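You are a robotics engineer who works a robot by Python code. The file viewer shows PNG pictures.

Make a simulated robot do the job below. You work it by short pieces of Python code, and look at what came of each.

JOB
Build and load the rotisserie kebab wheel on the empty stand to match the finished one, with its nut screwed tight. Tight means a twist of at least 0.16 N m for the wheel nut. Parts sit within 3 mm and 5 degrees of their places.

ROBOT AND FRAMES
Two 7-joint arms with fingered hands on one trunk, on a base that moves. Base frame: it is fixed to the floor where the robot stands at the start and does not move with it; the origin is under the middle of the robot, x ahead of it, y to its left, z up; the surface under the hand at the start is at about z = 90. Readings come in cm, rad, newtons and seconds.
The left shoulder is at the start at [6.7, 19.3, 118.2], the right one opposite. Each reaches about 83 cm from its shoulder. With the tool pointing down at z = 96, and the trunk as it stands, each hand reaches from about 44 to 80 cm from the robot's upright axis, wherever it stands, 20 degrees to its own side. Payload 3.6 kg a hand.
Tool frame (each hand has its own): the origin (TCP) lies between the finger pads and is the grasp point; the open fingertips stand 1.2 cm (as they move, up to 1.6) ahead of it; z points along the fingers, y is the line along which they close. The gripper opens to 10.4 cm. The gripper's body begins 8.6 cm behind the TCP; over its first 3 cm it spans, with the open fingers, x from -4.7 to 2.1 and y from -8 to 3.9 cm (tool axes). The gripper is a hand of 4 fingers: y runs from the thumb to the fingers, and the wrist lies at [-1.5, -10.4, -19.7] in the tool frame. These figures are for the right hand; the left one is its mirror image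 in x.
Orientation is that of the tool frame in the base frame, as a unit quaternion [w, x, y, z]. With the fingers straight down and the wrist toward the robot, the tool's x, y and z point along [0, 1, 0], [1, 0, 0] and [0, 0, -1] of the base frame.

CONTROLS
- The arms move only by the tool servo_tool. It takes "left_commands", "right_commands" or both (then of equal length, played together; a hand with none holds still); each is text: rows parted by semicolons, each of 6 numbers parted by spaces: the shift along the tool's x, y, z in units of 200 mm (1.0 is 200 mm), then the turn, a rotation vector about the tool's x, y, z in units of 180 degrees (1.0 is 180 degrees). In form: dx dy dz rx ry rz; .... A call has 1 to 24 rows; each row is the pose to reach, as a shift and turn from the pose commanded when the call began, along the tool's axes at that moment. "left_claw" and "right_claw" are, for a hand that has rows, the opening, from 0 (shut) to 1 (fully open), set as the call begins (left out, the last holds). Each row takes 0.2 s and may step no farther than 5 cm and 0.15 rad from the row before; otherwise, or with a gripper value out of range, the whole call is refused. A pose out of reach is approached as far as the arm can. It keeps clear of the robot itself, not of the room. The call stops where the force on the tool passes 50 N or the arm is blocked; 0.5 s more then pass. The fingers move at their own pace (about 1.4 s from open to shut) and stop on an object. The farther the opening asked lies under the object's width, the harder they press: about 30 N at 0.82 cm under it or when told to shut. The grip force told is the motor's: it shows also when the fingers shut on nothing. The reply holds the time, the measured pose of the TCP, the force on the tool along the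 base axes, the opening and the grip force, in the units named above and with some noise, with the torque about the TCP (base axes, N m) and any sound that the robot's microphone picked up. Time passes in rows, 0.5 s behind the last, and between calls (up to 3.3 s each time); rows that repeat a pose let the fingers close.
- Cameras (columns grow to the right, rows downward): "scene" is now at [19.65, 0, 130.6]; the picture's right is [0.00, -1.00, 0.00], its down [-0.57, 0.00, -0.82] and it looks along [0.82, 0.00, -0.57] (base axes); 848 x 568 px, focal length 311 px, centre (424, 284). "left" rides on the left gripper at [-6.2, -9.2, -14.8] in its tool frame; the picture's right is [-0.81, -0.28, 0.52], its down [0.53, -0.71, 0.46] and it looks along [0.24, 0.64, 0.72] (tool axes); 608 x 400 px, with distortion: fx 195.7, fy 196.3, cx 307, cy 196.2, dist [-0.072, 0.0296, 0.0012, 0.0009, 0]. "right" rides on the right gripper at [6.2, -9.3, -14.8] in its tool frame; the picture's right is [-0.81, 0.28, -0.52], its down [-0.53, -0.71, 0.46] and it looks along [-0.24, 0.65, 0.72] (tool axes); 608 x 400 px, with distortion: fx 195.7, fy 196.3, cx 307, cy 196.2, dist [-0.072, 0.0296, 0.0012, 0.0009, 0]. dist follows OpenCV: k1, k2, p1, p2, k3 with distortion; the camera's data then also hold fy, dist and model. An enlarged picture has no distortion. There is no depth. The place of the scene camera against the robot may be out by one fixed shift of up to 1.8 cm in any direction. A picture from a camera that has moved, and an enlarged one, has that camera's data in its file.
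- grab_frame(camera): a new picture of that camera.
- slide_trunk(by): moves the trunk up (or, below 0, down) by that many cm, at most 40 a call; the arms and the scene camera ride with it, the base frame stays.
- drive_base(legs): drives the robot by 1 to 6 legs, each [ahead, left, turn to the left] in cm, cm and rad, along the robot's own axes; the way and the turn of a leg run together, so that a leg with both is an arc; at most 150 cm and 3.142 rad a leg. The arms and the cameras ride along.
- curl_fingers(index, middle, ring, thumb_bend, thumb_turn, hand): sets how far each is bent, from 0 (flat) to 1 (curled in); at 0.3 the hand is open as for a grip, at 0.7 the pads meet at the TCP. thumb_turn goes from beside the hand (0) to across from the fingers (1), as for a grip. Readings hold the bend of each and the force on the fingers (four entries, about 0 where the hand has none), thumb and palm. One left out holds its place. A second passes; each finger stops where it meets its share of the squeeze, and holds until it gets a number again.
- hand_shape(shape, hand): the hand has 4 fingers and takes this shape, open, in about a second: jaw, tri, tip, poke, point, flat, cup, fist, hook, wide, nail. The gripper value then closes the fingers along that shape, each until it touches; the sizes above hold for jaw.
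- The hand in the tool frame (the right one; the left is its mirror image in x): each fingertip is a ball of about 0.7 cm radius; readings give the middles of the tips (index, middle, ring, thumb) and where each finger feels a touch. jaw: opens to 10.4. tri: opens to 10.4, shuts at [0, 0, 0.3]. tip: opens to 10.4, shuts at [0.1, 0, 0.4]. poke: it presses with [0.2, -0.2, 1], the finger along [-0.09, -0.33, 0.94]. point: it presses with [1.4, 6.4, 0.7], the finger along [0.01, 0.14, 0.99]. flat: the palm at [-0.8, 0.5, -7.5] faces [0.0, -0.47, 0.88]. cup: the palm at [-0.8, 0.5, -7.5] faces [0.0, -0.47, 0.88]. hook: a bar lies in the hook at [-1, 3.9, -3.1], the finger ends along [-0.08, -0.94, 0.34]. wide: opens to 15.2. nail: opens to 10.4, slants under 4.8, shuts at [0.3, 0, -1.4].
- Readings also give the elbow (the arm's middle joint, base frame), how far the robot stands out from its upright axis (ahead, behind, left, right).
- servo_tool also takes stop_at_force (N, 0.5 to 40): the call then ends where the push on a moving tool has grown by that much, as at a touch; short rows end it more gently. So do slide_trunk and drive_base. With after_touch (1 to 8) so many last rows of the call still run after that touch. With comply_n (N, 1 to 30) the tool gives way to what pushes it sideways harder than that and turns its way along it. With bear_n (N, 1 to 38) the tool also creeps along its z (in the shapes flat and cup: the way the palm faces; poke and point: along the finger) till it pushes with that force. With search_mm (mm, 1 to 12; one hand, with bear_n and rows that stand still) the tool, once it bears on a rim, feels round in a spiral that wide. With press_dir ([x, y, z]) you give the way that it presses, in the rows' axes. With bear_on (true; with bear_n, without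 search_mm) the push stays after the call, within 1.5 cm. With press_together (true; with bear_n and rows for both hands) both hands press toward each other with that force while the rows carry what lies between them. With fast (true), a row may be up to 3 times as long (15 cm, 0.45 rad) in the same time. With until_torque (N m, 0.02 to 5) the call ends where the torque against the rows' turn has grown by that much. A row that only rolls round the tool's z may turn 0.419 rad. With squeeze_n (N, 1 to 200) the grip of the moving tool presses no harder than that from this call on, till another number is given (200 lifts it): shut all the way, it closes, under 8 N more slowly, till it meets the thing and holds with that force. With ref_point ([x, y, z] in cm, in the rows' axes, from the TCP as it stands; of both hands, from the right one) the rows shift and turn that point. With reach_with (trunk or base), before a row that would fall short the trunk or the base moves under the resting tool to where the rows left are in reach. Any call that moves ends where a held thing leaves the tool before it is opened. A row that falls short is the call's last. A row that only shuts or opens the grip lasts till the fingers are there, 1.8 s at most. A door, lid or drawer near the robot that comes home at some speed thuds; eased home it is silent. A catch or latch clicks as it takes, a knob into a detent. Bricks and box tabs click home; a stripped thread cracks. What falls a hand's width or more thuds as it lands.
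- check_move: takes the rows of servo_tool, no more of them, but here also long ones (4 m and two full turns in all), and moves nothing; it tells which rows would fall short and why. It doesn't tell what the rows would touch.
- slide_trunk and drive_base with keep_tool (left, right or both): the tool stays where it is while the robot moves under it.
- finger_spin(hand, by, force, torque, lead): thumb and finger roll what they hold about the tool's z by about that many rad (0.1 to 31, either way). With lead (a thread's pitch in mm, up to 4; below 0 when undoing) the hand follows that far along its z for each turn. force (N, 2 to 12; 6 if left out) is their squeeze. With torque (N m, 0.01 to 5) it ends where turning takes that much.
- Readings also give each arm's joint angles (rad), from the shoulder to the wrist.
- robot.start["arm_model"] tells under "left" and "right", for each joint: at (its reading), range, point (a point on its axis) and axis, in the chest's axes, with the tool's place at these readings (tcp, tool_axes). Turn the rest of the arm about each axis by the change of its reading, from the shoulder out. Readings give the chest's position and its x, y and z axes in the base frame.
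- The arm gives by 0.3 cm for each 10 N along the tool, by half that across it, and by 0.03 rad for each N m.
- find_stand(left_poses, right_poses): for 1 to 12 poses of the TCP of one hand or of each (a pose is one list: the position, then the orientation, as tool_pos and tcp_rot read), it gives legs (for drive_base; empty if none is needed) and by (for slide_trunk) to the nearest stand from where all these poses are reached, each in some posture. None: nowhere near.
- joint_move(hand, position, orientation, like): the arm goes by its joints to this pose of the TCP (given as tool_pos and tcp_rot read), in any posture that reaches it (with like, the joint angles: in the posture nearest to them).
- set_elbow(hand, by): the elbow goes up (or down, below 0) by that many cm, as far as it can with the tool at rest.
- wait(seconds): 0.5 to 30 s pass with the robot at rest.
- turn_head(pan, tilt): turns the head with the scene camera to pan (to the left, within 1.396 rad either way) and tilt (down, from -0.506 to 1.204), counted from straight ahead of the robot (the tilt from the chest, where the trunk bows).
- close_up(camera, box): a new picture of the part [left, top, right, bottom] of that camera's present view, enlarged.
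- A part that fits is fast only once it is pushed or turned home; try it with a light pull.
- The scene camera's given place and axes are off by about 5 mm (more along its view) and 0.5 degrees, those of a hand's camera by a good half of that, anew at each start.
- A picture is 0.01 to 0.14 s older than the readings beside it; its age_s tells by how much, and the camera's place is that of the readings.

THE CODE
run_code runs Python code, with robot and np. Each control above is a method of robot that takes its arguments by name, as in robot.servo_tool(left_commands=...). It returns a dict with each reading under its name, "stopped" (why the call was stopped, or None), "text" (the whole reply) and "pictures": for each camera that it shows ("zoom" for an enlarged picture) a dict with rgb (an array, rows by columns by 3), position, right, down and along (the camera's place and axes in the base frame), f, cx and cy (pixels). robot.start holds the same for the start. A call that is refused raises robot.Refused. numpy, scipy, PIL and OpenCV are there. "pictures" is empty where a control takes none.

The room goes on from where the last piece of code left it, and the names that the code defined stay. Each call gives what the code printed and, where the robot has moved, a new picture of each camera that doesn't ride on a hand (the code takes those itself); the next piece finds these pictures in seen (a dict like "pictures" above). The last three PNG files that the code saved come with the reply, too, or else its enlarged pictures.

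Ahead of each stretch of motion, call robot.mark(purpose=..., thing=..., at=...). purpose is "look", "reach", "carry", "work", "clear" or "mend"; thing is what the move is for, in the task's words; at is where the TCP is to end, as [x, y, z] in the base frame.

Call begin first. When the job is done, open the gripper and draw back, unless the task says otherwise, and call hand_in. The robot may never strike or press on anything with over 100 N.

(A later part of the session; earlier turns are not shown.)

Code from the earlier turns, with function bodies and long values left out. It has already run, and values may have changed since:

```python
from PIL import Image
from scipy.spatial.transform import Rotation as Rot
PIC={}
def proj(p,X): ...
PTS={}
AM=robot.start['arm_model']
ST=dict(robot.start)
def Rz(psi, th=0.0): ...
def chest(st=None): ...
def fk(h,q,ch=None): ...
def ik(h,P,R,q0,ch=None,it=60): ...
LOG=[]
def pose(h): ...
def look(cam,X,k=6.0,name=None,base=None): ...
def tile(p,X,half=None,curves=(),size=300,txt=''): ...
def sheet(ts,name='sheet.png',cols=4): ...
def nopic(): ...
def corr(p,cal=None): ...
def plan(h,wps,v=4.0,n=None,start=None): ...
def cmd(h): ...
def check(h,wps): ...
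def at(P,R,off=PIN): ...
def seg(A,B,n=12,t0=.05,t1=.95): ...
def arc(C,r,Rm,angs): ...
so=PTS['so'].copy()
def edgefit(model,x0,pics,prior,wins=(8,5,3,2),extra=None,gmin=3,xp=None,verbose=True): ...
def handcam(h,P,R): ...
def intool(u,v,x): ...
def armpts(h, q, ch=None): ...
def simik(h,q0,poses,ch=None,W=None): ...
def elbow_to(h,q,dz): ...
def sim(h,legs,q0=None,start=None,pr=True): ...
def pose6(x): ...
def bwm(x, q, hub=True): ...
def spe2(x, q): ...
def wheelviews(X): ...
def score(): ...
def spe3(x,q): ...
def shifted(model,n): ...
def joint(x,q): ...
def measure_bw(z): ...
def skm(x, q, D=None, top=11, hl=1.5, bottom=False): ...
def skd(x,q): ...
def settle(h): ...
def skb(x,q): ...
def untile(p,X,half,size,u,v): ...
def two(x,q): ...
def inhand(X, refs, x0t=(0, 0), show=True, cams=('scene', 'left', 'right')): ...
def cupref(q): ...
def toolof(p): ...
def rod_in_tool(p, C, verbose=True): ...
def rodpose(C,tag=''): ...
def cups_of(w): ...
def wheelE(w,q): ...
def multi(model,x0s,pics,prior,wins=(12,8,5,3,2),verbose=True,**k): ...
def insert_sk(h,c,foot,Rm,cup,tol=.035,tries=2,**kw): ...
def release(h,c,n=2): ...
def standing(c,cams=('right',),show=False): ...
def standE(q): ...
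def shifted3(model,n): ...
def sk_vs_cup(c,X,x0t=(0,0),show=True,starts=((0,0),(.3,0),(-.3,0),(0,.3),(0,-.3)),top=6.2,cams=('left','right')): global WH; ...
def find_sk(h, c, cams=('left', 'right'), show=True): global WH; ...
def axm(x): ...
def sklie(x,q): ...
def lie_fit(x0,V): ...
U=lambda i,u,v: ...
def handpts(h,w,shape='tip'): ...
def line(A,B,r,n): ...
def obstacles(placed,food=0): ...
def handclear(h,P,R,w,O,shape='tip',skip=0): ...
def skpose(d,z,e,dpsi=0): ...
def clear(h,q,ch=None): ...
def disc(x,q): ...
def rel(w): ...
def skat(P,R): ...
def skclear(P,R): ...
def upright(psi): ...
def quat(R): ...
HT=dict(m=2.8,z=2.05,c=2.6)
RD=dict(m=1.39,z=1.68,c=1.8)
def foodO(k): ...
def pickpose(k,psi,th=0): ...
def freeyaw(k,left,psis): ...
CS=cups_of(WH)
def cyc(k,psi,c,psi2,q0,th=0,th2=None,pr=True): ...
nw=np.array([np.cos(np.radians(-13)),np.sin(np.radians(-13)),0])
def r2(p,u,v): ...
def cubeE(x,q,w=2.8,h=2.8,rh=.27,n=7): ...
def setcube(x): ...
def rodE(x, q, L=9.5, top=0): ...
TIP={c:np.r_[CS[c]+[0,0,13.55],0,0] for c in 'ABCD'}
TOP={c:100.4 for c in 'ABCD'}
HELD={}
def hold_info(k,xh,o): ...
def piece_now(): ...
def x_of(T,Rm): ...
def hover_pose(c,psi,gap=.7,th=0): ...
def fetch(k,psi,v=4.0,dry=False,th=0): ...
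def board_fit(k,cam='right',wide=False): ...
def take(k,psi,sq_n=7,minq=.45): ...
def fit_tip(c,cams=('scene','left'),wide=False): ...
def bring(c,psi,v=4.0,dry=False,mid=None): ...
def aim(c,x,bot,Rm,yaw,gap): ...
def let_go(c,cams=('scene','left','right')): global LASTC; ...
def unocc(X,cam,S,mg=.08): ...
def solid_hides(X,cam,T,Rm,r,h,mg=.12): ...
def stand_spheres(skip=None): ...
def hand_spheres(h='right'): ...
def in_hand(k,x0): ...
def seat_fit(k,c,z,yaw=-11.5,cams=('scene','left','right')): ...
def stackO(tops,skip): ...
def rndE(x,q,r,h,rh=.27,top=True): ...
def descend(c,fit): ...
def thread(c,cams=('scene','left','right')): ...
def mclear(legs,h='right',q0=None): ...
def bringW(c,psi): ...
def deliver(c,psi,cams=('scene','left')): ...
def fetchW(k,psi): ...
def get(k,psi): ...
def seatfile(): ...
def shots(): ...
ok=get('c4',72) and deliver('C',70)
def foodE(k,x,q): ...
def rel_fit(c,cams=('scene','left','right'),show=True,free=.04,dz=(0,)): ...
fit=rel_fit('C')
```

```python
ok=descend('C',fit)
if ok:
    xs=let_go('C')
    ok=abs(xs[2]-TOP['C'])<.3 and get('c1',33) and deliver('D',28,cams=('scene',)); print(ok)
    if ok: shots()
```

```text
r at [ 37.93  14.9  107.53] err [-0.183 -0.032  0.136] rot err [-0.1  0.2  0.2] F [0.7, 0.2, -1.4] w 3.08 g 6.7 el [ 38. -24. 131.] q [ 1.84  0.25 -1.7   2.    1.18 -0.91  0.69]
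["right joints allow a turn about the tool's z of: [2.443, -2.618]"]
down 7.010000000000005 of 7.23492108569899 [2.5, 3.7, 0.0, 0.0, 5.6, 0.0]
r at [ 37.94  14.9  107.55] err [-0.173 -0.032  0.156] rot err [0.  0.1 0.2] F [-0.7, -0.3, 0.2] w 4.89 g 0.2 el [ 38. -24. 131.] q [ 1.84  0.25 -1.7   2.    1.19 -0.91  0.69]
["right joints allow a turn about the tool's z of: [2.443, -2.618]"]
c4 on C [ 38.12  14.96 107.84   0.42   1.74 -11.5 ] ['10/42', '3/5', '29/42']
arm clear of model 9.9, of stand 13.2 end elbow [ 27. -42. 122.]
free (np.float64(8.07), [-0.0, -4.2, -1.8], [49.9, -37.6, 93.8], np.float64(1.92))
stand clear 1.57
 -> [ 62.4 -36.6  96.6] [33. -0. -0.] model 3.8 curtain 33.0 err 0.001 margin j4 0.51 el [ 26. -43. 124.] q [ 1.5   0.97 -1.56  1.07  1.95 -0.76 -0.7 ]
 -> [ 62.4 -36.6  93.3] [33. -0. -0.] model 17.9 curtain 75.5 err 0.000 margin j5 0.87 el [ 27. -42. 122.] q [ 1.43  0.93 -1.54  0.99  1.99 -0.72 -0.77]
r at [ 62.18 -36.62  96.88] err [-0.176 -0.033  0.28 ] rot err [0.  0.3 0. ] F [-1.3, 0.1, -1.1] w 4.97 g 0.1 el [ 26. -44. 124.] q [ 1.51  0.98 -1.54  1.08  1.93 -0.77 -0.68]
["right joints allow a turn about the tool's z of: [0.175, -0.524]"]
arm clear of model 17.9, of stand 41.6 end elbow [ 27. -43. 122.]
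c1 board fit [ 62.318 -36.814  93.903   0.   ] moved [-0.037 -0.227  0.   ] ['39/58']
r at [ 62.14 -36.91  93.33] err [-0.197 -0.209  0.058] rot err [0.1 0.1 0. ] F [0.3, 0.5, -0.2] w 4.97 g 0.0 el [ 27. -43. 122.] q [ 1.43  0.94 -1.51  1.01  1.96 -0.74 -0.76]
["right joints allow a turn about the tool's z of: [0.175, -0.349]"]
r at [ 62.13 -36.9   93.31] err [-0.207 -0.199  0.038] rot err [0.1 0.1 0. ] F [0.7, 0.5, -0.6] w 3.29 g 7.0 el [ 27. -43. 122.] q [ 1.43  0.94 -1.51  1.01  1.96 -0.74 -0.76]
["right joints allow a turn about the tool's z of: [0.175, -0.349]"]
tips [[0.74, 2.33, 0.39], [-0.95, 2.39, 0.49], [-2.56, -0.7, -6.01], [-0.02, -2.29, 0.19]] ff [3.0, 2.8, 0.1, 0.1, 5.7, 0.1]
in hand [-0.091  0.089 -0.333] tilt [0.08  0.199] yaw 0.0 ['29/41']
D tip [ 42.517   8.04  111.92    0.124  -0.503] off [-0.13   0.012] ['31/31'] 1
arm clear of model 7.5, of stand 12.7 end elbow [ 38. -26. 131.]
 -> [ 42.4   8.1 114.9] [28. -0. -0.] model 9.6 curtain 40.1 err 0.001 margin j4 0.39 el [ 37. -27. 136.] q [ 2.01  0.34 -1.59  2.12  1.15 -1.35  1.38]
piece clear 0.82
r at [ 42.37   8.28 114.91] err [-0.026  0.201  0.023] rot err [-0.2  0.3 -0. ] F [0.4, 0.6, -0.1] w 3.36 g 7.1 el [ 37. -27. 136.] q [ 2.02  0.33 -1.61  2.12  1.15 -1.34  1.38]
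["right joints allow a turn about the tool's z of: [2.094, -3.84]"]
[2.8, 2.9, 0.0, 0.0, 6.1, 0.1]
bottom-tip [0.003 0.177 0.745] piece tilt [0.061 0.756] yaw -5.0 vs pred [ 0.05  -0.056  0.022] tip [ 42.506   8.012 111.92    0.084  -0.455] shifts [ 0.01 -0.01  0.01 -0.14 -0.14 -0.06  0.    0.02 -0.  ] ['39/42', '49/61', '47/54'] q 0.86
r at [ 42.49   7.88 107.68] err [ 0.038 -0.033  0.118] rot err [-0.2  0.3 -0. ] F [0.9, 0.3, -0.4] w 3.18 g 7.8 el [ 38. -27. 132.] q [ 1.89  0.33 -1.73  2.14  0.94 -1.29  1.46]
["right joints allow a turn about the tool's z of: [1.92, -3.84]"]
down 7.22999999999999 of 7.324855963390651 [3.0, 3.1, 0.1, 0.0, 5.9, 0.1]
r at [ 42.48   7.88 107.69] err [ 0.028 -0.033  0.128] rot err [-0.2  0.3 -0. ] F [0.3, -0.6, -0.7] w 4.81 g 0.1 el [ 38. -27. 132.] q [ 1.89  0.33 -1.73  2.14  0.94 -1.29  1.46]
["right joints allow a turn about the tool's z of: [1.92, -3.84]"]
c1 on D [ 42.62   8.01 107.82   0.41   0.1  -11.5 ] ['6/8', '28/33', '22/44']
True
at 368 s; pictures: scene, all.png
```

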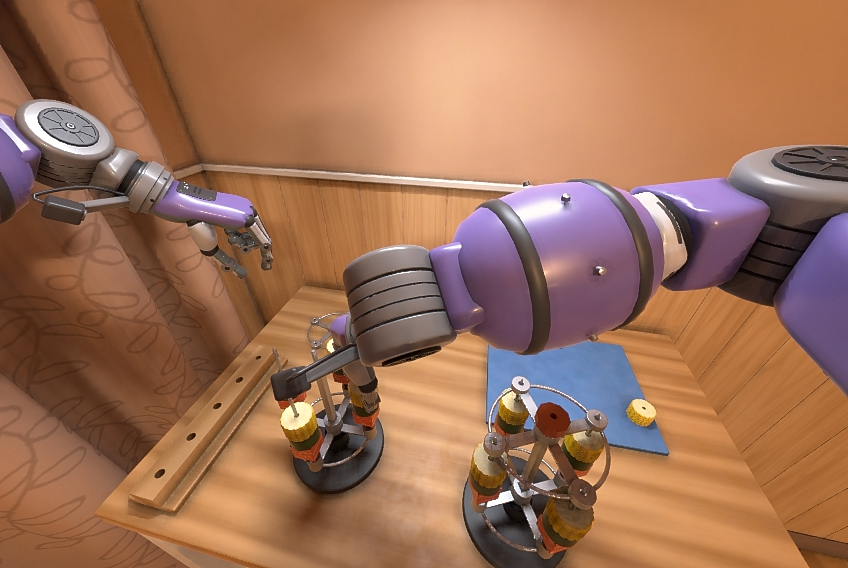

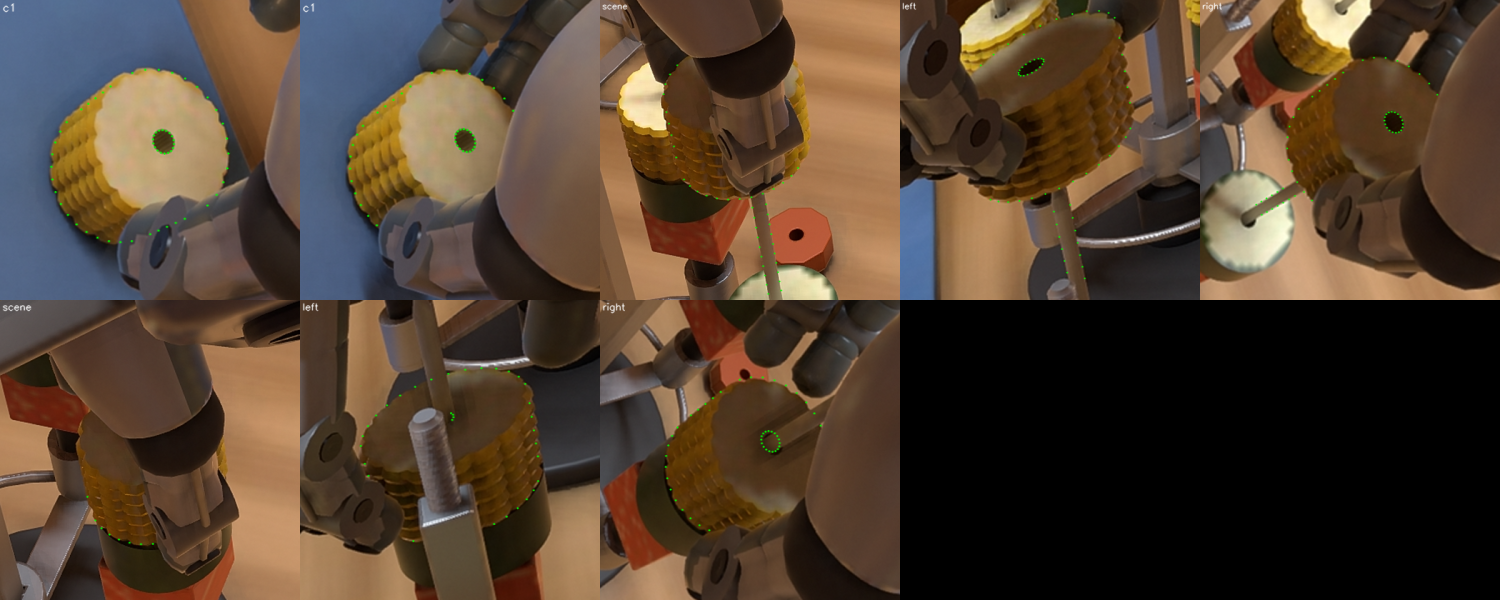

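```python
ok=get('c3',42) and deliver('B',45); print(ok)
if ok: shots()
```

```text
arm clear of model 9.9, of stand 14.9 end elbow [ 16. -49. 126.]
free (np.float64(110.15), [-0.0, -3.2, 0.3], [0, 0, 0], np.float64(1.81))
stand clear 1.71
 -> [ 48.1 -37.6  96.6] [42.  0. -0.] model 3.0 curtain 40.1 err 0.001 margin j4 0.37 el [ 15. -50. 127.] q [ 1.6   1.42 -1.77  1.65  1.98 -0.66 -0.78]
 -> [ 48.1 -37.6  93.2] [42.  0.  0.] model 16.7 curtain 77.2 err 0.000 margin j3 0.77 el [ 16. -49. 126.] q [ 1.53  1.37 -1.8   1.6   2.04 -0.57 -0.86]
r at [ 48.13 -37.61  96.68] err [ 0.036 -0.049  0.08 ] rot err [-0.4  0.  -0.1] F [-0.2, 0.4, 0.0] w 4.95 g 0.1 el [ 15. -50. 127.] q [ 1.53  1.42 -1.69  1.66  1.95 -0.67 -0.76]
["right joints allow a turn about the tool's z of: [0.175, -2.443]"]
arm clear of model 16.7, of stand 44.1 end elbow [ 16. -49. 126.]
c3 board fit [ 48.234 -37.591  93.787   0.   ] moved [ 0.14 -0.03  0.  ] ['33/58']
r at [ 48.   -37.54  93.5 ] err [-0.164  0.036  0.342] rot err [-0.4  0.  -0.1] F [-0.8, 0.7, 0.2] w 4.95 g 0.1 el [ 16. -49. 126.] q [ 1.53  1.37 -1.8   1.6   2.02 -0.57 -0.84]
["right joints allow a turn about the tool's z of: [0.175, -2.443]"]
r at [ 48.03 -37.51  93.48] err [-0.134  0.066  0.322] rot err [-0.4 -0.1 -0.1] F [-0.3, -0.3, 0.2] w 3.23 g 5.4 el [ 16. -49. 126.] q [ 1.53  1.37 -1.8   1.6   2.02 -0.57 -0.84]
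["right joints allow a turn about the tool's z of: [0.175, -2.443]"]
tips [[0.86, 2.24, 0.45], [-0.7, 2.31, 0.39], [-2.48, -0.68, -5.99], [0.03, -2.32, 0.29]] ff [1.9, 2.8, 0.0, 0.0, 4.6, 0.1]
in hand [-0.01  -0.048 -0.452] tilt [-0.094  0.158] yaw 0.0 ['28/39']
B tip [ 44.94   19.295 111.995   0.31    0.056] off [ 0.126 -0.088] ['30/31', '30/31'] 49
arm clear of model 10.7, of stand 8.0 end elbow [ 38. -17. 131.]
 -> [ 45.   19.3 114.8] [45.  0.  0.] model 9.5 curtain 28.0 err 0.001 margin j2 0.45 el [ 38. -18. 136.] q [ 2.02  0.05 -1.64  1.71  1.26 -1.09  1.01]
piece clear 0.87
r at [ 45.03  19.45 114.95] err [0.063 0.114 0.107] rot err [-0.2  0.1 -0. ] F [-0.2, 1.0, 0.0] w 3.15 g 7.0 el [ 38. -18. 136.] q [ 2.01  0.05 -1.62  1.7   1.26 -1.11  1.  ]
["right joints allow a turn about the tool's z of: [1.396, -1.745]"]
[2.3, 3.7, 0.0, 0.1, 5.9, 0.1]
bottom-tip [0.298 0.175 0.724] piece tilt [1.409 0.678] yaw 3.0 vs pred [ 0.255 -0.027 -0.084] tip [ 44.93   19.273 111.995   0.291   0.   ] shifts [ 0.   -0.03 -0.   -0.12 -0.08 -0.03 -0.02 -0.01 -0.02] ['37/47', '49/59', '46/55'] q 0.82
r at [ 44.69  19.26 107.41] err [ 0.021  0.061 -0.054] rot err [-0.3  0.1 -0. ] F [0.3, 0.6, -0.2] w 3.15 g 7.2 el [ 38. -17. 132.] q [ 1.9   0.04 -1.75  1.73  1.08 -1.02  1.1 ]
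["right joints allow a turn about the tool's z of: [1.396, -1.92]"]
down 7.540000000000006 of 7.378717829257941 [2.3, 3.8, 0.0, 0.2, 5.9, 0.0]
r at [ 44.69  19.23 107.45] err [ 0.021  0.031 -0.014] rot err [-0.2  0.1 -0. ] F [0.8, 0.9, 0.1] w 4.85 g 0.1 el [ 38. -18. 133.] q [ 1.9   0.04 -1.75  1.73  1.08 -1.02  1.1 ]
["right joints allow a turn about the tool's z of: [1.396, -1.92]"]
c3 on B [ 44.86  19.22 107.82   0.44   0.67 -11.5 ] ['12/15', '31/39', '30/45']
True
at 385 s; pictures: scene, all.png
```

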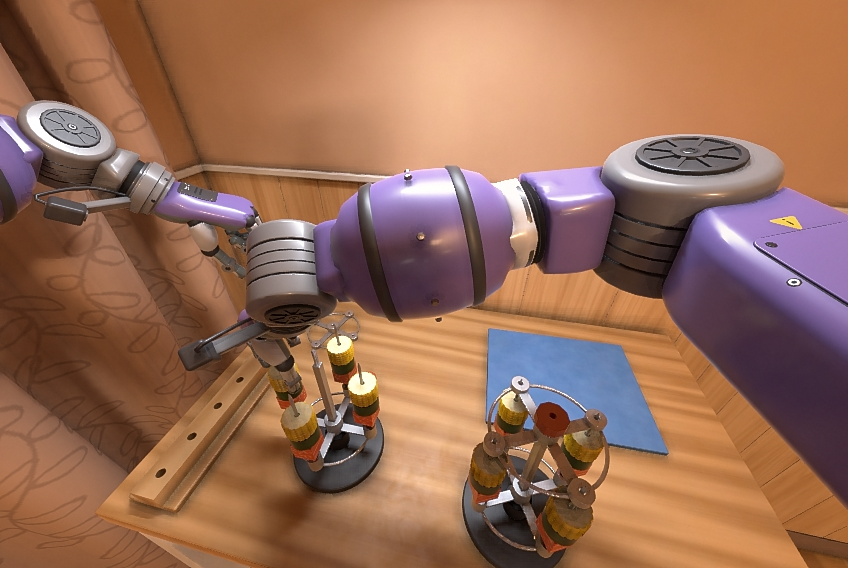

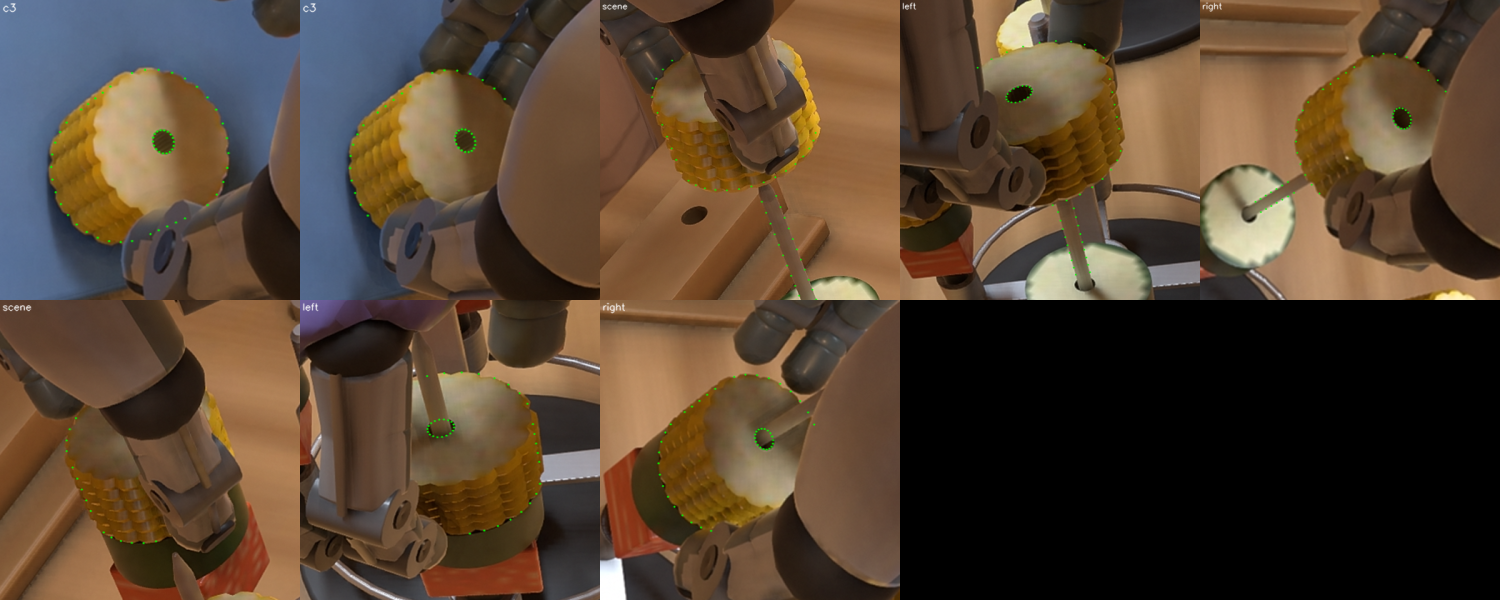

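```python
print({k:np.round(v,2).tolist() for k,v in PTS.items() if k.startswith(('tw','nut'))})
TWc=np.array([70.86,21.11,91.3])
A_=look('scene',TWc,6,'TW_s'); B_=look('left',TWc,5,'TW_l'); C_=look('right',TWc,5,'TW_r')
sheet([tile(p,TWc,7.5,[],640) for p in(A_,B_,C_)],'a.png')
M_=look('scene',np.array([34.46,-12.63,111]),4)
Image.fromarray(np.asarray(M_['rgb']).astype(np.uint8)).save('b.png')
```

```text
{'nut': [55.85, 10.73, 91.96], 'tw': [70.86, 21.11, 91.87], 'tw_a': [73.52, 26.25, 91.18], 'tw_b': [75.99, 18.45, 91.18], 'tw_c': [68.2, 15.97, 91.18], 'tw_d': [65.73, 23.77, 91.17]}
at 385 s; pictures: a.png, b.png
```

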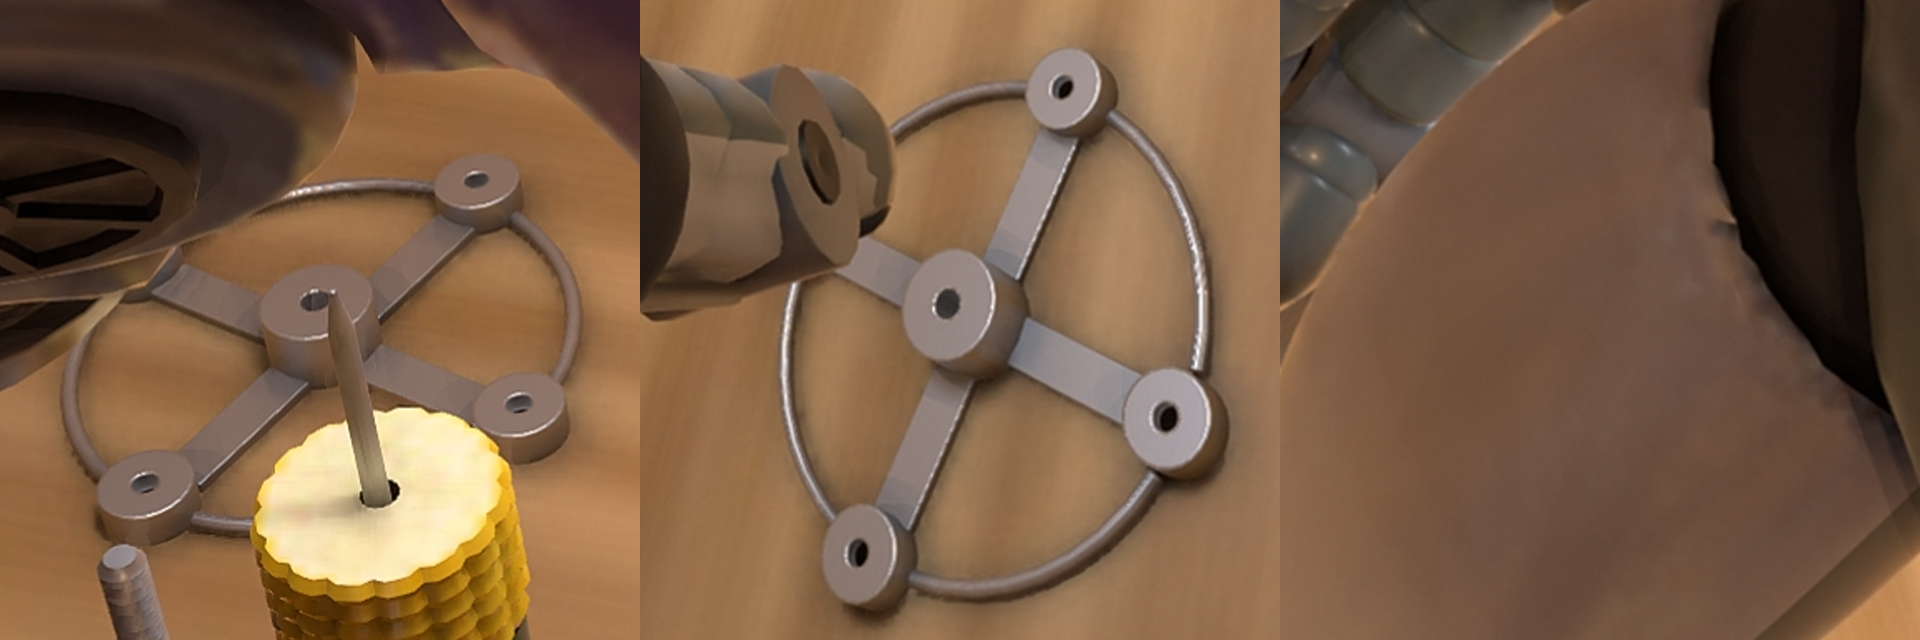

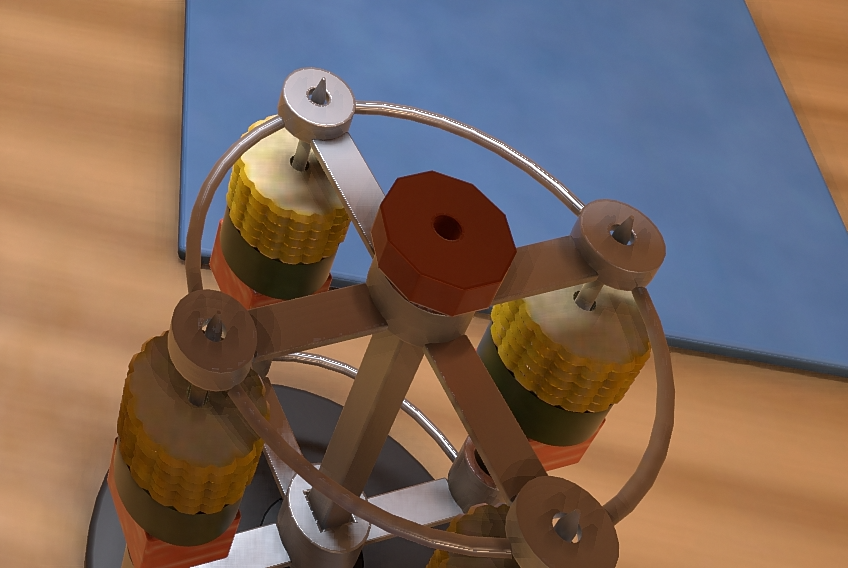

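```python
TD=dict(rh=1.33,hh=1.58,rb=1.05,hb=.88,ws=.55,hs=.25,r0=.36,r1=.28,R=5.78,rw=.15)
def twE(x,q,D=TD,parts='hbs'):
    # x: middle of the hub's underside, rx, ry, yaw of a spoke
    Rm=pose6(x[:6]); o=x[:3]; z=Rm[:,2]; E=[]
    a0=np.degrees(np.arctan2(*((q['position']-o)@Rm)[1::-1]))
    E+=[arc(o+z*D['hh'],D['rh'],Rm,np.arange(0,360,12)),arc(o+z*D['hh'],D['r0'],Rm,np.arange(0,360,24))]
    for k in range(4):
        d=Rm@np.array([np.cos(k*np.pi/2),np.sin(k*np.pi/2),0]); n=np.cross(z,d); b=o+d*D['R']
        E+=[arc(b+z*D['hb'],D['rb'],Rm,np.arange(0,360,20)),arc(b+z*D['hb'],D['r1'],Rm,np.arange(0,360,30))]
        E+=[seg(o+d*2.3+n*s*D['ws']+z*D['hs'],o+d*4.3+n*s*D['ws']+z*D['hs'],5) for s in(1,-1)]
    return np.vstack(E)
keys=['rh','hh','rb','hb','ws','hs','r0','r1','R']
m=shifted3(lambda x,q:twE(np.r_[x[:2],90.3,0,0,x[2]],q,dict(zip(keys,x[3:12]))),12)
V=[PIC['TW_s'],PIC['TW_l']]+[p for p in [PIC.get('S_tw')] if p]
x=edgefit(m,np.r_[70.86,21.11,62.6,[TD[k] for k in keys],np.zeros(9)],V[:2],[.2,.2,2,.1,.1,.1,.1,.1,.2,.05,.05,.05]+[.1]*6+[.03]*3,wins=(8,5,3,2))
print(dict(zip(keys,x[3:12].round(3)))); TD.update(dict(zip(keys,x[3:12]))); TW0=np.r_[x[:2],90.3,0,0,x[2]]
sheet([tile(p,TWc,7.5,[m(x,corr(p))[:,:3]],700) for p in V[:2]])
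```

```text
edgefit [70.815 21.075 62.55   1.269  1.61   1.023  0.913  0.579  0.3    0.333  0.283  5.772  0.011 -0.168 -0.038 -0.     0.     0.    -0.002  0.014  0.01 ] sd [0.066 0.036 0.076 0.011 0.056 0.008 0.056 0.009 0.058 0.015 0.009 0.012 0.056 0.052 0.067 0.1   0.1   0.1   0.029 0.029 0.029] inl ['176/205', '179/205']
{'rh': np.float64(1.269), 'hh': np.float64(1.61), 'rb': np.float64(1.023), 'hb': np.float64(0.913), 'ws': np.float64(0.579), 'hs': np.float64(0.3), 'r0': np.float64(0.333), 'r1': np.float64(0.283), 'R': np.float64(5.772)}
at 385 s; pictures: sheet.png
```

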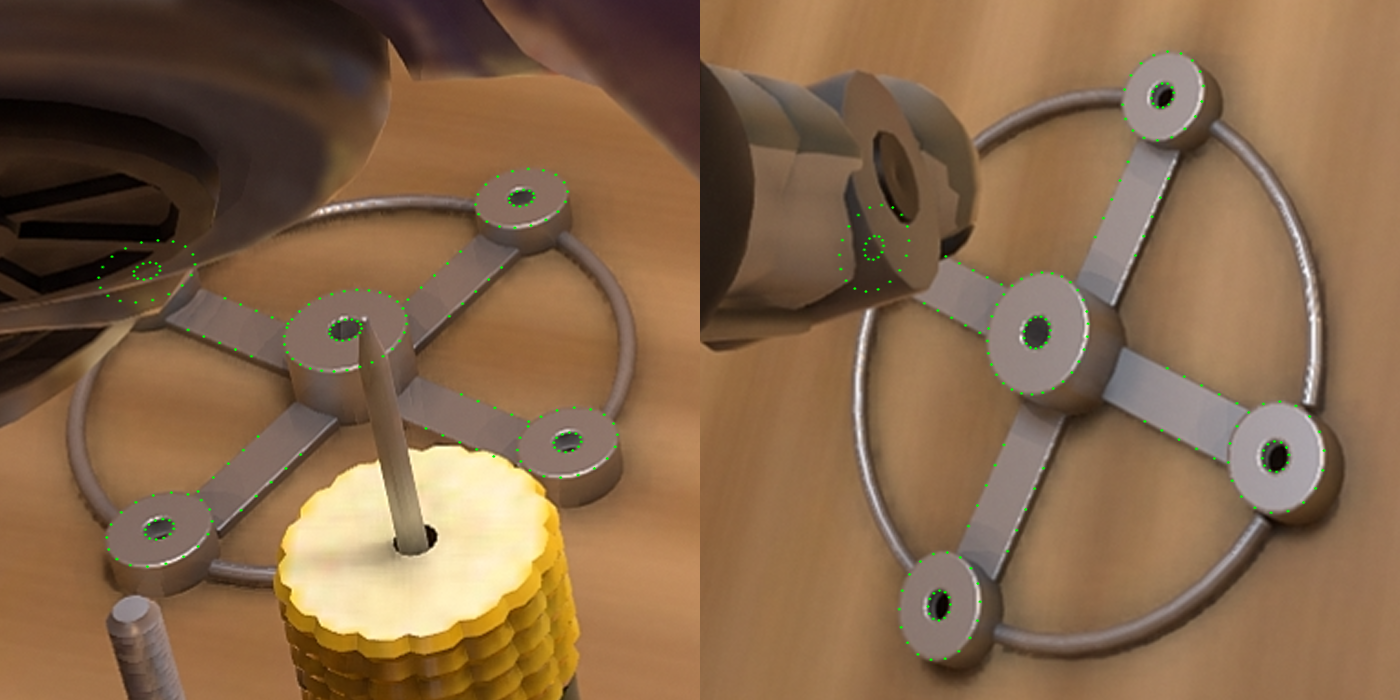

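```python
tp2=np.array([np.r_[CS[k][:2],z] for k in 'ABCD' for z in(114,)]+[np.r_[so[:2],91]])
for P,psi,th in [((53,-7,113),62,0),((52,-5,112),70,0),((55,-5,111),70,0),((55,-3,112),75,10),((55,-3,110),85,0)]:
    G=(np.array(P,float),Rz(psi,th)); c=handcam('right',*G); print(P,psi,th,c['position'].round(),proj(c,tp2).round().tolist())
    P0,R0=cmd('right'); mclear([[(np.r_[P0[:2],116.],R0,1.5),(np.array([51,5,116.]),Rz((psi+45)/2,0),4),G]])
for psi in(-30,-45):
    Gt=at([70.83,21.08,91.42],Rz(psi)); Gw=at([43.75,13.7,112.6+.4+1.12],Rz(psi+16))
    q=sim('left',[[(Gt[0]+[0,0,8],Gt[1],4),Gt],[(Gt[0]+[0,0,8],Gt[1],4),(np.array([58,18,115.]),Rz(psi+8),4),Gw],[(Gw[0]-[0,0,3],Gw[1])]])
nopic()
```

```text
(53, -7, 113) 62 0 [ 43. -12. 128.] [[266.0, 82.0], [233.0, 39.0], [164.0, 25.0], [205.0, 82.0], [198.0, 167.0]]
arm clear of model 12.3, of stand 10.6 end elbow [ 31. -39. 131.]
(52, -5, 112) 70 0 [ 43. -12. 127.] [[295.0, 95.0], [267.0, 53.0], [206.0, 37.0], [236.0, 89.0], [218.0, 172.0]]
arm clear of model 12.4, of stand 10.6 end elbow [ 32. -38. 130.]
(55, -5, 111) 70 0 [ 46. -12. 126.] [[277.0, 77.0], [248.0, 32.0], [175.0, 7.0], [207.0, 65.0], [203.0, 164.0]]
arm clear of model 12.3, of stand 10.6 end elbow [ 33. -37. 130.]
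(55, -3, 112) 75 10 [ 49. -11. 128.] [[276.0, 106.0], [252.0, 70.0], [188.0, 63.0], [208.0, 106.0], [224.0, 190.0]]
arm clear of model 12.4, of stand 10.6 end elbow [ 35. -33. 129.]
(55, -3, 110) 85 0 [ 48. -12. 125.] [[312.0, 92.0], [294.0, 52.0], [233.0, 24.0], [246.0, 69.0], [229.0, 168.0]]
arm clear of model 12.4, of stand 10.6 end elbow [ 35. -34. 128.]
 -> [70.8 21.1 91.8] [-30.   0.  -0.] model 5.3 curtain 3.6 err 0.248 margin j1 0.02 el [ 34.  36. 133.] q [-1.13  2.55  0.6   1.29  2.38 -0.16 -0.38]
 -> [ 43.8  13.7 114.5] [-14.   0.   0.] model 5.5 curtain 10.6 err 0.237 margin j1 0.02 el [ 21.  37. 152.] q [-0.24  2.51  0.45  2.4   1.18 -0.6   1.53]
 -> [ 43.8  13.7 111.5] [-14.   0.  -0.] model 5.6 curtain 11.2 err 0.000 margin j2 0.06 el [ 23.  37. 150.] q [-0.36  2.49  0.47  2.41  1.   -0.65  1.65]
 -> [70.8 21.1 91.8] [-45.   0.  -0.] model 5.4 curtain 3.6 err 0.280 margin j1 0.02 el [ 34.  36. 133.] q [-1.13  2.55  0.6   1.25  2.84 -0.28 -1.04]
 -> [ 43.8  13.7 114.5] [-29.   0.   0.] model 5.6 curtain 9.9 err 0.269 margin j1 0.02 el [ 20.  37. 152.] q [-0.19  2.52  0.34  2.35  1.32 -0.35  1.12]
 -> [ 43.8  13.7 111.5] [-29.   0.   0.] model 5.6 curtain 10.3 err 0.000 margin j2 0.08 el [ 22.  38. 149.] q [-0.32  2.45  0.39  2.36  1.08 -0.43  1.28]
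at 385 s; pictures: none.png
```

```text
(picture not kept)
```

```python
Gt=at([70.83,21.08,91.42],Rz(-30)); Gtp=(Gt[0]+[0,0,6],Gt[1])
check('left',[Gtp,Gt])
rg=np.array(AM['left']['range']); rng=np.random.default_rng(0); sols=[]; ql=np.array(ST['left_joint angles'])
for i in range(300):
    q,e,J=ik('left',*Gtp,rng.uniform(rg[:,0],rg[:,1]),None,100)
    if e<.002 and not any(np.abs(q-s).max()<.35 for s in sols): sols.append(q)
St=stackO(107.8,None); qr=np.array(ST['right_joint angles'])
out=[]
for q in sols:
    L=[]
    for s in np.linspace(0,1,25):
        qq=ql+(q-ql)*s; P,R,J=fk('left',qq)[:3]; L.append([*clear('left',qq),handclear('left',P,R,4,St,'tri')[0],P[2],-(P@nw),-np.linalg.norm(np.cross(P-pose('left')[0],(Gtp[0]-pose('left')[0])/np.linalg.norm(Gtp[0]-pose('left')[0])))])
    out.append((np.abs(q-ql).sum(),q.round(2),fk('left',q)[2][3].round(),np.min(L,0).round(1)))
for o in sorted(out,key=lambda t:t[0])[:24]: print(round(o[0],1),*o[1:])
nopic()
```

```text
left hand would fall short: row 1, 2 (row 1: joint 1, 2 at its end (1 is at the shoulder); short by 4.5 cm and 0.122 rad; another posture of the arm reaches the last pose; with reach_with the robot looks for a place from which the rows are in reach)
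left fingertips at the last pose, as now bent (base frame): [[72.3, 20.3, 91.2], [70.9, 22.0, 96.3], [71.4, 23.7, 97.1], [69.2, 22.0, 91.3]]
8.5 [ 1.17  0.22 -0.15  0.84  0.6  -1.24 -0.58] [ 34.  26. 114.] [ -5.  -18.2  13.1  88.  -64.3 -43.9]
8.5 [ 1.25  0.4  -0.65  0.84  1.   -1.08 -0.42] [ 34.  30. 116.] [ -3.5 -17.3  13.1  89.  -64.3 -40.5]
8.5 [ 1.25 -0.09  0.64  0.84 -0.08 -1.33 -0.94] [ 35.  18. 115.] [ -3.8 -21.4  13.1  85.8 -64.3 -51.6]
8.6 [ 1.41 -0.22  1.16  0.84 -0.5  -1.26 -1.16] [ 37.  15. 119.] [ -3.6 -25.1  13.1  84.4 -64.3 -57.6]
8.8 [ 1.44  0.53 -1.23  0.84  1.44 -0.87 -0.33] [ 34.  33. 121.] [ -1.7 -16.5  13.1  88.9 -64.3 -37.8]
9.2 [ 1.61  0.54 -1.68  0.84  1.8  -0.71 -0.34] [ 35.  33. 124.] [ -1.9 -15.9  13.1  87.9 -64.3 -36.3]
9.4 [ 1.75  0.51 -2.04  0.84  2.16 -0.59 -0.43] [ 36.  32. 127.] [ -3.8 -15.4  13.1  86.6 -64.3 -35.2]
10.1 [ 1.9   0.39 -2.53  0.84  2.84 -0.47 -0.73] [ 37.  30. 130.] [ -4.9 -14.4  10.5  84.2 -64.3 -33.5]
10.9 [ 1.41 -0.22  1.15  0.84  2.64  1.27  1.99] [ 36.  15. 119.] [ -3.6 -31.9  13.1  85.2 -64.3 -66.3]
11.4 [ 1.66 -0.25  1.79  0.84  2.15  1.09  1.78] [ 38.  14. 125.] [ -5.2 -30.3  13.1  82.3 -64.3 -71.3]
11.5 [ 1.88 -0.11  2.47  0.84 -1.56 -0.81 -1.47] [ 38.  18. 130.] [ -6.9 -29.2  13.1  77.3 -64.3 -74.6]
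12.3 [ 1.87 -0.12  2.43  0.84  1.62  0.83  1.68] [ 38.  18. 130.] [ -9.2 -26.3  13.1  78.7 -64.3 -76.5]
16.5 [ 1.9   0.4  -2.51  0.84 -0.33  0.47  2.42] [ 37.  30. 130.] [ -5.  -19.6  13.1  83.2 -64.3 -47.6]
16.7 [ 1.17  0.19 -0.08  0.84 -2.6   1.25  2.53] [ 34.  25. 114.] [ -5.  -24.2  13.1  95.5 -64.3 -49.4]
16.7 [ 1.31  0.46 -0.86  0.84 -1.98  1.01  2.77] [ 34.  31. 118.] [ -2.7 -23.5  13.1  96.2 -64.3 -47.7]
16.8 [ 1.81  0.48 -2.21  0.84 -0.77  0.53  2.63] [ 36.  32. 128.] [ -4.6 -21.4  13.1  88.7 -64.3 -47.9]
16.9 [ 1.57  0.55 -1.56  0.84 -1.45  0.75  2.81] [ 35.  33. 123.] [ -1.9 -23.2  13.1  95.5 -64.3 -47.8]
at 385 s; pictures: scene, none.png
```

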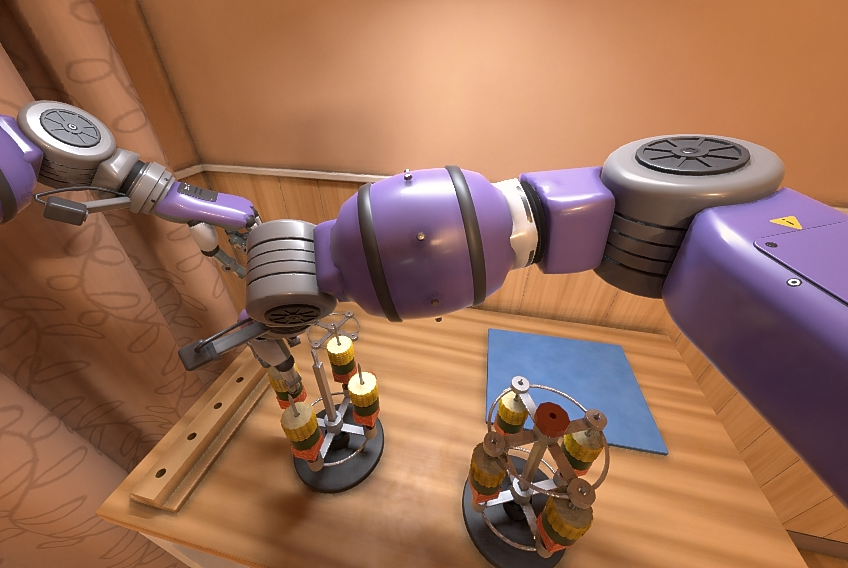

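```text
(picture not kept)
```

```python
print(robot.start['chest position'],robot.start['chest axes'],robot.start['trunk travel left (down, up)'] if 'trunk travel left (down, up)' in robot.start else '')
print(sorted({(tuple(np.round(l['chest position'],0)),round(l['chest axes'][0][2],2)) for l in LOG if 'chest position' in l}))
c0,Rc=chest(); J=fk('left',ql)[2]; print('forearm',np.linalg.norm(J[3]-J[5]),'upper',np.linalg.norm(J[3]-J[1]))
for h_ in(8,10,12,15,18,22):
    ch=(c0-[0,0,h_],Rc)
    for psi,pt in((-10,0),(-30,0),(-45,0),(-30,-10),(-30,10)):
        Rr=Rz(psi)@Rot.from_rotvec([-np.radians(pt),0,0]).as_matrix(); G=at([70.83,21.08,91.42],Rr); q=ql.copy(); st=fk('left',q,ch)[:2]
        for P,R in plan('left',[G],v=2,start=st): q,e,J=ik('left',P,R,q,ch,20)
        print(h_,psi,pt,'err %.3f'%e,q.round(2),J[3].round())
nopic()
```

```text
[4.98, 0.07, 119.07] [[0.8908, 0.0, -0.4544], [0.0, 1.0, 0.0], [0.4544, 0.0, 0.8908]] [-41.4, 12.2]
[((np.float64(0.0), np.float64(0.0), np.float64(130.0)), -0.21), ((np.float64(5.0), np.float64(0.0), np.float64(129.0)), -0.22), ((np.float64(5.0), np.float64(-0.0), np.float64(130.0)), -0.22), ((np.float64(5.0), np.float64(-0.0), np.float64(130.0)), -0.21), ((np.float64(5.0), np.float64(-0.0), np.float64(130.0)), -0.2), ((np.float64(6.0), np.float64(0.0), np.float64(129.0)), -0.22), ((np.float64(6.0), np.float64(-0.0), np.float64(130.0)), -0.22), ((np.float64(6.0), np.float64(-0.0), np.float64(130.0)), -0.21)]
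forearm 28.944735968185302 upper 31.336691891601113
8 -10 0 err 0.098 [-1.13  2.55  0.82  1.26  1.54 -0.44  0.66] [ 34.  35. 125.]
8 -30 0 err 0.114 [-1.13  2.55  0.77  1.17  2.27 -0.38 -0.32] [ 34.  35. 125.]
8 -45 0 err 0.152 [-1.13  2.55  0.75  1.11  2.67 -0.49 -0.9 ] [ 34.  35. 125.]
8 -30 -10 err 0.187 [-1.13  2.55  0.85  1.16  2.09 -0.57 -0.18] [ 34.  35. 126.]
8 -30 10 err 0.061 [-1.13  2.55  0.67  1.2   2.84 -0.19 -0.85] [ 34.  35. 125.]
10 -10 0 err 0.072 [-1.13  2.55  0.87  1.24  1.58 -0.5   0.59] [ 34.  35. 124.]
10 -30 0 err 0.089 [-1.13  2.55  0.83  1.14  2.24 -0.45 -0.3 ] [ 34.  35. 124.]
10 -45 0 err 0.128 [-1.13  2.55  0.8   1.08  2.61 -0.55 -0.86] [ 34.  35. 123.]
10 -30 -10 err 0.165 [-1.13  2.55  0.9   1.13  2.07 -0.64 -0.18] [ 34.  35. 124.]
10 -30 10 err 0.030 [-1.13  2.55  0.73  1.16  2.67 -0.25 -0.69] [ 34.  35. 123.]
12 -10 0 err 0.049 [-1.13  2.55  0.93  1.21  1.61 -0.56  0.54] [ 34.  35. 122.]
12 -30 0 err 0.067 [-1.13  2.55  0.88  1.11  2.2  -0.52 -0.29] [ 34.  35. 122.]
12 -45 0 err 0.107 [-1.13  2.55  0.86  1.04  2.55 -0.61 -0.81] [ 34.  35. 122.]
12 -30 -10 err 0.148 [-1.13  2.55  0.96  1.11  2.05 -0.7  -0.18] [ 34.  35. 122.]
12 -30 10 err 0.002 [-1.13  2.55  0.78  1.12  2.56 -0.32 -0.6 ] [ 34.  35. 121.]
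15 -10 0 err 0.023 [-1.13  2.55  1.03  1.17  1.63 -0.66  0.47] [ 34.  35. 119.]
15 -30 0 err 0.041 [-1.13  2.55  0.98  1.06  2.15 -0.62 -0.28] [ 34.  35. 119.]
15 -45 0 err 0.082 [-1.13  2.55  0.95  1.    2.45 -0.71 -0.76] [ 34.  35. 119.]
15 -30 -10 err 0.127 [-1.13  2.55  1.05  1.07  2.01 -0.8  -0.18] [ 34.  35. 119.]
15 -30 10 err 0.000 [-1.1   2.51  0.87  1.14  2.36 -0.39 -0.44] [ 33.  36. 119.]
18 -10 0 err 0.004 [-1.13  2.55  1.13  1.14  1.63 -0.76  0.42] [ 34.  35. 116.]
18 -30 0 err 0.023 [-1.13  2.55  1.08  1.02  2.08 -0.73 -0.26] [ 34.  35. 116.]
18 -45 0 err 0.065 [-1.13  2.55  1.05  0.95  2.36 -0.8  -0.71] [ 34.  35. 116.]
18 -30 -10 err 0.113 [-1.13  2.55  1.15  1.03  1.96 -0.89 -0.17] [ 34.  35. 116.]
18 -30 10 err 0.000 [-1.04  2.5   0.87  1.16  2.34 -0.44 -0.4 ] [ 33.  36. 118.]
22 -10 0 err 0.000 [-1.09  2.55  1.19  1.11  1.64 -0.86  0.38] [ 34.  35. 114.]
22 -30 0 err 0.012 [-1.13  2.55  1.23  0.98  1.99 -0.87 -0.24] [ 34.  35. 113.]
22 -45 0 err 0.054 [-1.13  2.55  1.2   0.91  2.24 -0.93 -0.65] [ 34.  35. 112.]
22 -30 -10 err 0.107 [-1.13  2.55  1.28  1.    1.88 -1.02 -0.17] [ 34.  35. 113.]
22 -30 10 err 0.000 [-0.97  2.5   0.88  1.16  2.32 -0.51 -0.36] [ 32.  36. 116.]
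at 385 s; pictures: none.png
```

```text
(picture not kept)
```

```python
def chest_at(h_):
    s=h_/10.6; a=np.arcsin(.211)+(np.arcsin(.4544)-np.arcsin(.211))*s
    return np.array([5.3+4.8*s,0,129.7-10.6*s]),Rot.from_rotvec([0,a,0]).as_matrix()
Gpr=(np.array([52.,-5,113]),Rz(70))
qp=qr.copy()
for P,R in plan('right',[(np.r_[cmd('right')[0][:2],116.],cmd('right')[1],1.5),(np.array([51,5,116.]),Rz(57),4),Gpr],v=2): qp=ik('right',P,R,qp,None,20)[0]
for h_ in(4,6,8,10):
    ch=chest_at(h_); print('--- down',h_)
    for keep in(0,1):
        q=qp.copy()
        for s in np.linspace(0,1,8): q,e,J=ik('right',Gpr[0]-[0,0,h_*s*(1-keep)],Gpr[1],q,chest_at(h_*s),20)
        print('right keep',keep,'%.3f'%e,J[3].round(),np.round(clear('right',q,ch),1),q.round(2))
    for psi in(-15,-30):
        q=ql.copy(); P0,R0=cmd('left'); cl=[]
        for s in np.linspace(0,1,8): q,e,J=ik('left',P0-[0,0,h_*s],R0,q,chest_at(h_*s),20); cl.append(clear('left',q,chest_at(h_*s))[1])
        G=at([70.83,21.08,91.42],Rz(psi)); st=fk('left',q,ch)[:2]; txt='curtain while sinking %.1f'%min(cl)
        for W in ([(G[0]+[0,0,7],G[1],3),G],[(G[0]+[0,0,8],G[1],4),(np.array([58,18,115.]),Rz(psi+8),4),(np.array([43.75,13.7,114.5]),Rz(psi+16))],[(np.array([43.75,13.7,111.5]),Rz(psi+16))]):
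            ps=plan('left',W,v=2,start=st); st=ps[-1]; E=[];cl=[]
            for P,R in ps: q,e,J=ik('left',P,R,q,ch,20); E.append(e); cl.append(clear('left',q,ch)[1])
            txt+=' | err %.3f cur %.1f el %s q %s'%(max(E),min(cl),J[3].round(),q.round(2))
        print(psi,txt)
nopic()
```

```text
--- down 4
right keep 0 0.000 [ 33. -39. 126.] [10.3 49.3] [ 1.92  0.77 -1.51  1.83  1.74 -1.01 -0.19]
right keep 1 0.001 [ 33. -39. 128.] [13.8 49.3] [ 1.99  0.76 -1.47  1.81  1.8  -1.08 -0.18]
-15 curtain while sinking 3.0 | err 0.059 cur 3.1 el [ 36.  35. 127.] q [-1.13  2.55  0.84  1.22  1.57 -0.37  0.52] | err 0.051 cur 7.3 el [ 23.  41. 142.] q [-0.3   2.3   0.91  2.44  1.38 -1.15  1.58] | err 0.000 cur 7.8 el [ 25.  41. 142.] q [-0.37  2.31  0.87  2.47  1.25 -1.13  1.67]
-30 curtain while sinking 3.0 | err 0.074 cur 3.1 el [ 36.  35. 127.] q [-1.13  2.55  0.81  1.15  2.22 -0.35 -0.31] | err 0.066 cur 9.2 el [ 18.  37. 149.] q [ 0.04  2.49  0.46  2.42  1.46 -0.61  1.32] | err 0.000 cur 11.9 el [ 21.  37. 148.] q [-0.06  2.49  0.45  2.46  1.24 -0.62  1.5 ]
--- down 6
right keep 0 0.000 [ 34. -39. 124.] [ 8.5 49.3] [ 1.96  0.79 -1.5   1.87  1.72 -1.02 -0.16]
right keep 1 0.000 [ 34. -39. 127.] [13.7 49.3] [ 2.07  0.77 -1.44  1.83  1.82 -1.13 -0.15]
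-15 curtain while sinking 2.6 | err 0.001 cur 2.7 el [ 37.  35. 124.] q [-1.1   2.55  0.92  1.2   1.6  -0.46  0.46] | err 0.001 cur 7.1 el [ 23.  41. 141.] q [-0.19  2.29  0.94  2.44  1.47 -1.18  1.54] | err 0.000 cur 7.7 el [ 24.  41. 140.] q [-0.26  2.3   0.9   2.48  1.34 -1.15  1.63]
-30 curtain while sinking 2.6 | err 0.003 cur 2.7 el [ 37.  35. 123.] q [-1.13  2.55  0.95  1.08  2.12 -0.47 -0.28] | err 0.001 cur 8.7 el [ 18.  38. 146.] q [ 0.13  2.43  0.51  2.42  1.58 -0.69  1.22] | err 0.000 cur 11.1 el [ 20.  38. 146.] q [ 0.06  2.45  0.48  2.47  1.39 -0.66  1.38]
--- down 8
right keep 0 0.001 [ 34. -40. 122.] [ 6.6 49.3] [ 2.    0.8  -1.48  1.91  1.7  -1.03 -0.13]
right keep 1 0.000 [ 35. -39. 125.] [12.1 49.3] [ 2.14  0.77 -1.4   1.84  1.84 -1.17 -0.12]
-15 curtain while sinking 2.2 | err 0.001 cur 2.3 el [ 38.  35. 125.] q [-0.93  2.55  0.8   1.28  1.64 -0.43  0.5 ] | err 0.001 cur 8.2 el [ 21.  40. 142.] q [ 0.05  2.35  0.82  2.43  1.59 -1.08  1.5 ] | err 0.000 cur 9.3 el [ 22.  40. 142.] q [-0.01  2.37  0.77  2.48  1.46 -1.04  1.6 ]
-30 curtain while sinking 2.2 | err 0.001 cur 2.3 el [ 37.  36. 123.] q [-1.    2.52  0.89  1.17  2.11 -0.47 -0.23] | err 0.001 cur 8.6 el [ 17.  38. 145.] q [ 0.27  2.44  0.51  2.42  1.72 -0.7   1.12] | err 0.000 cur 11.8 el [ 18.  38. 145.] q [ 0.21  2.47  0.46  2.47  1.53 -0.64  1.28]
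--- down 10
right keep 0 0.001 [ 35. -40. 119.] [ 4.7 49.4] [ 2.04  0.82 -1.46  1.95  1.69 -1.03 -0.1 ]
right keep 1 0.000 [ 35. -39. 124.] [10.5 49.3] [ 2.22  0.77 -1.36  1.85  1.86 -1.21 -0.1 ]
-15 curtain while sinking 1.8 | err 0.001 cur 1.9 el [ 38.  35. 125.] q [-0.78  2.55  0.72  1.36  1.67 -0.41  0.54] | err 0.001 cur 8.8 el [ 19.  39. 142.] q [ 0.25  2.4   0.74  2.41  1.72 -1.02  1.43] | err 0.000 cur 10.8 el [ 20.  38. 142.] q [ 0.19  2.42  0.7   2.47  1.59 -0.97  1.54]
-30 curtain while sinking 1.8 | err 0.001 cur 1.9 el [ 37.  37. 123.] q [-0.89  2.48  0.9   1.25  2.04 -0.49 -0.15] | err 0.001 cur 7.6 el [ 18.  41. 140.] q [ 0.27  2.31  0.68  2.4   1.76 -0.89  1.09] | err 0.000 cur 8.7 el [ 19.  41. 140.] q [ 0.22  2.32  0.63  2.46  1.62 -0.84  1.2 ]
at 385 s; pictures: none.png
```

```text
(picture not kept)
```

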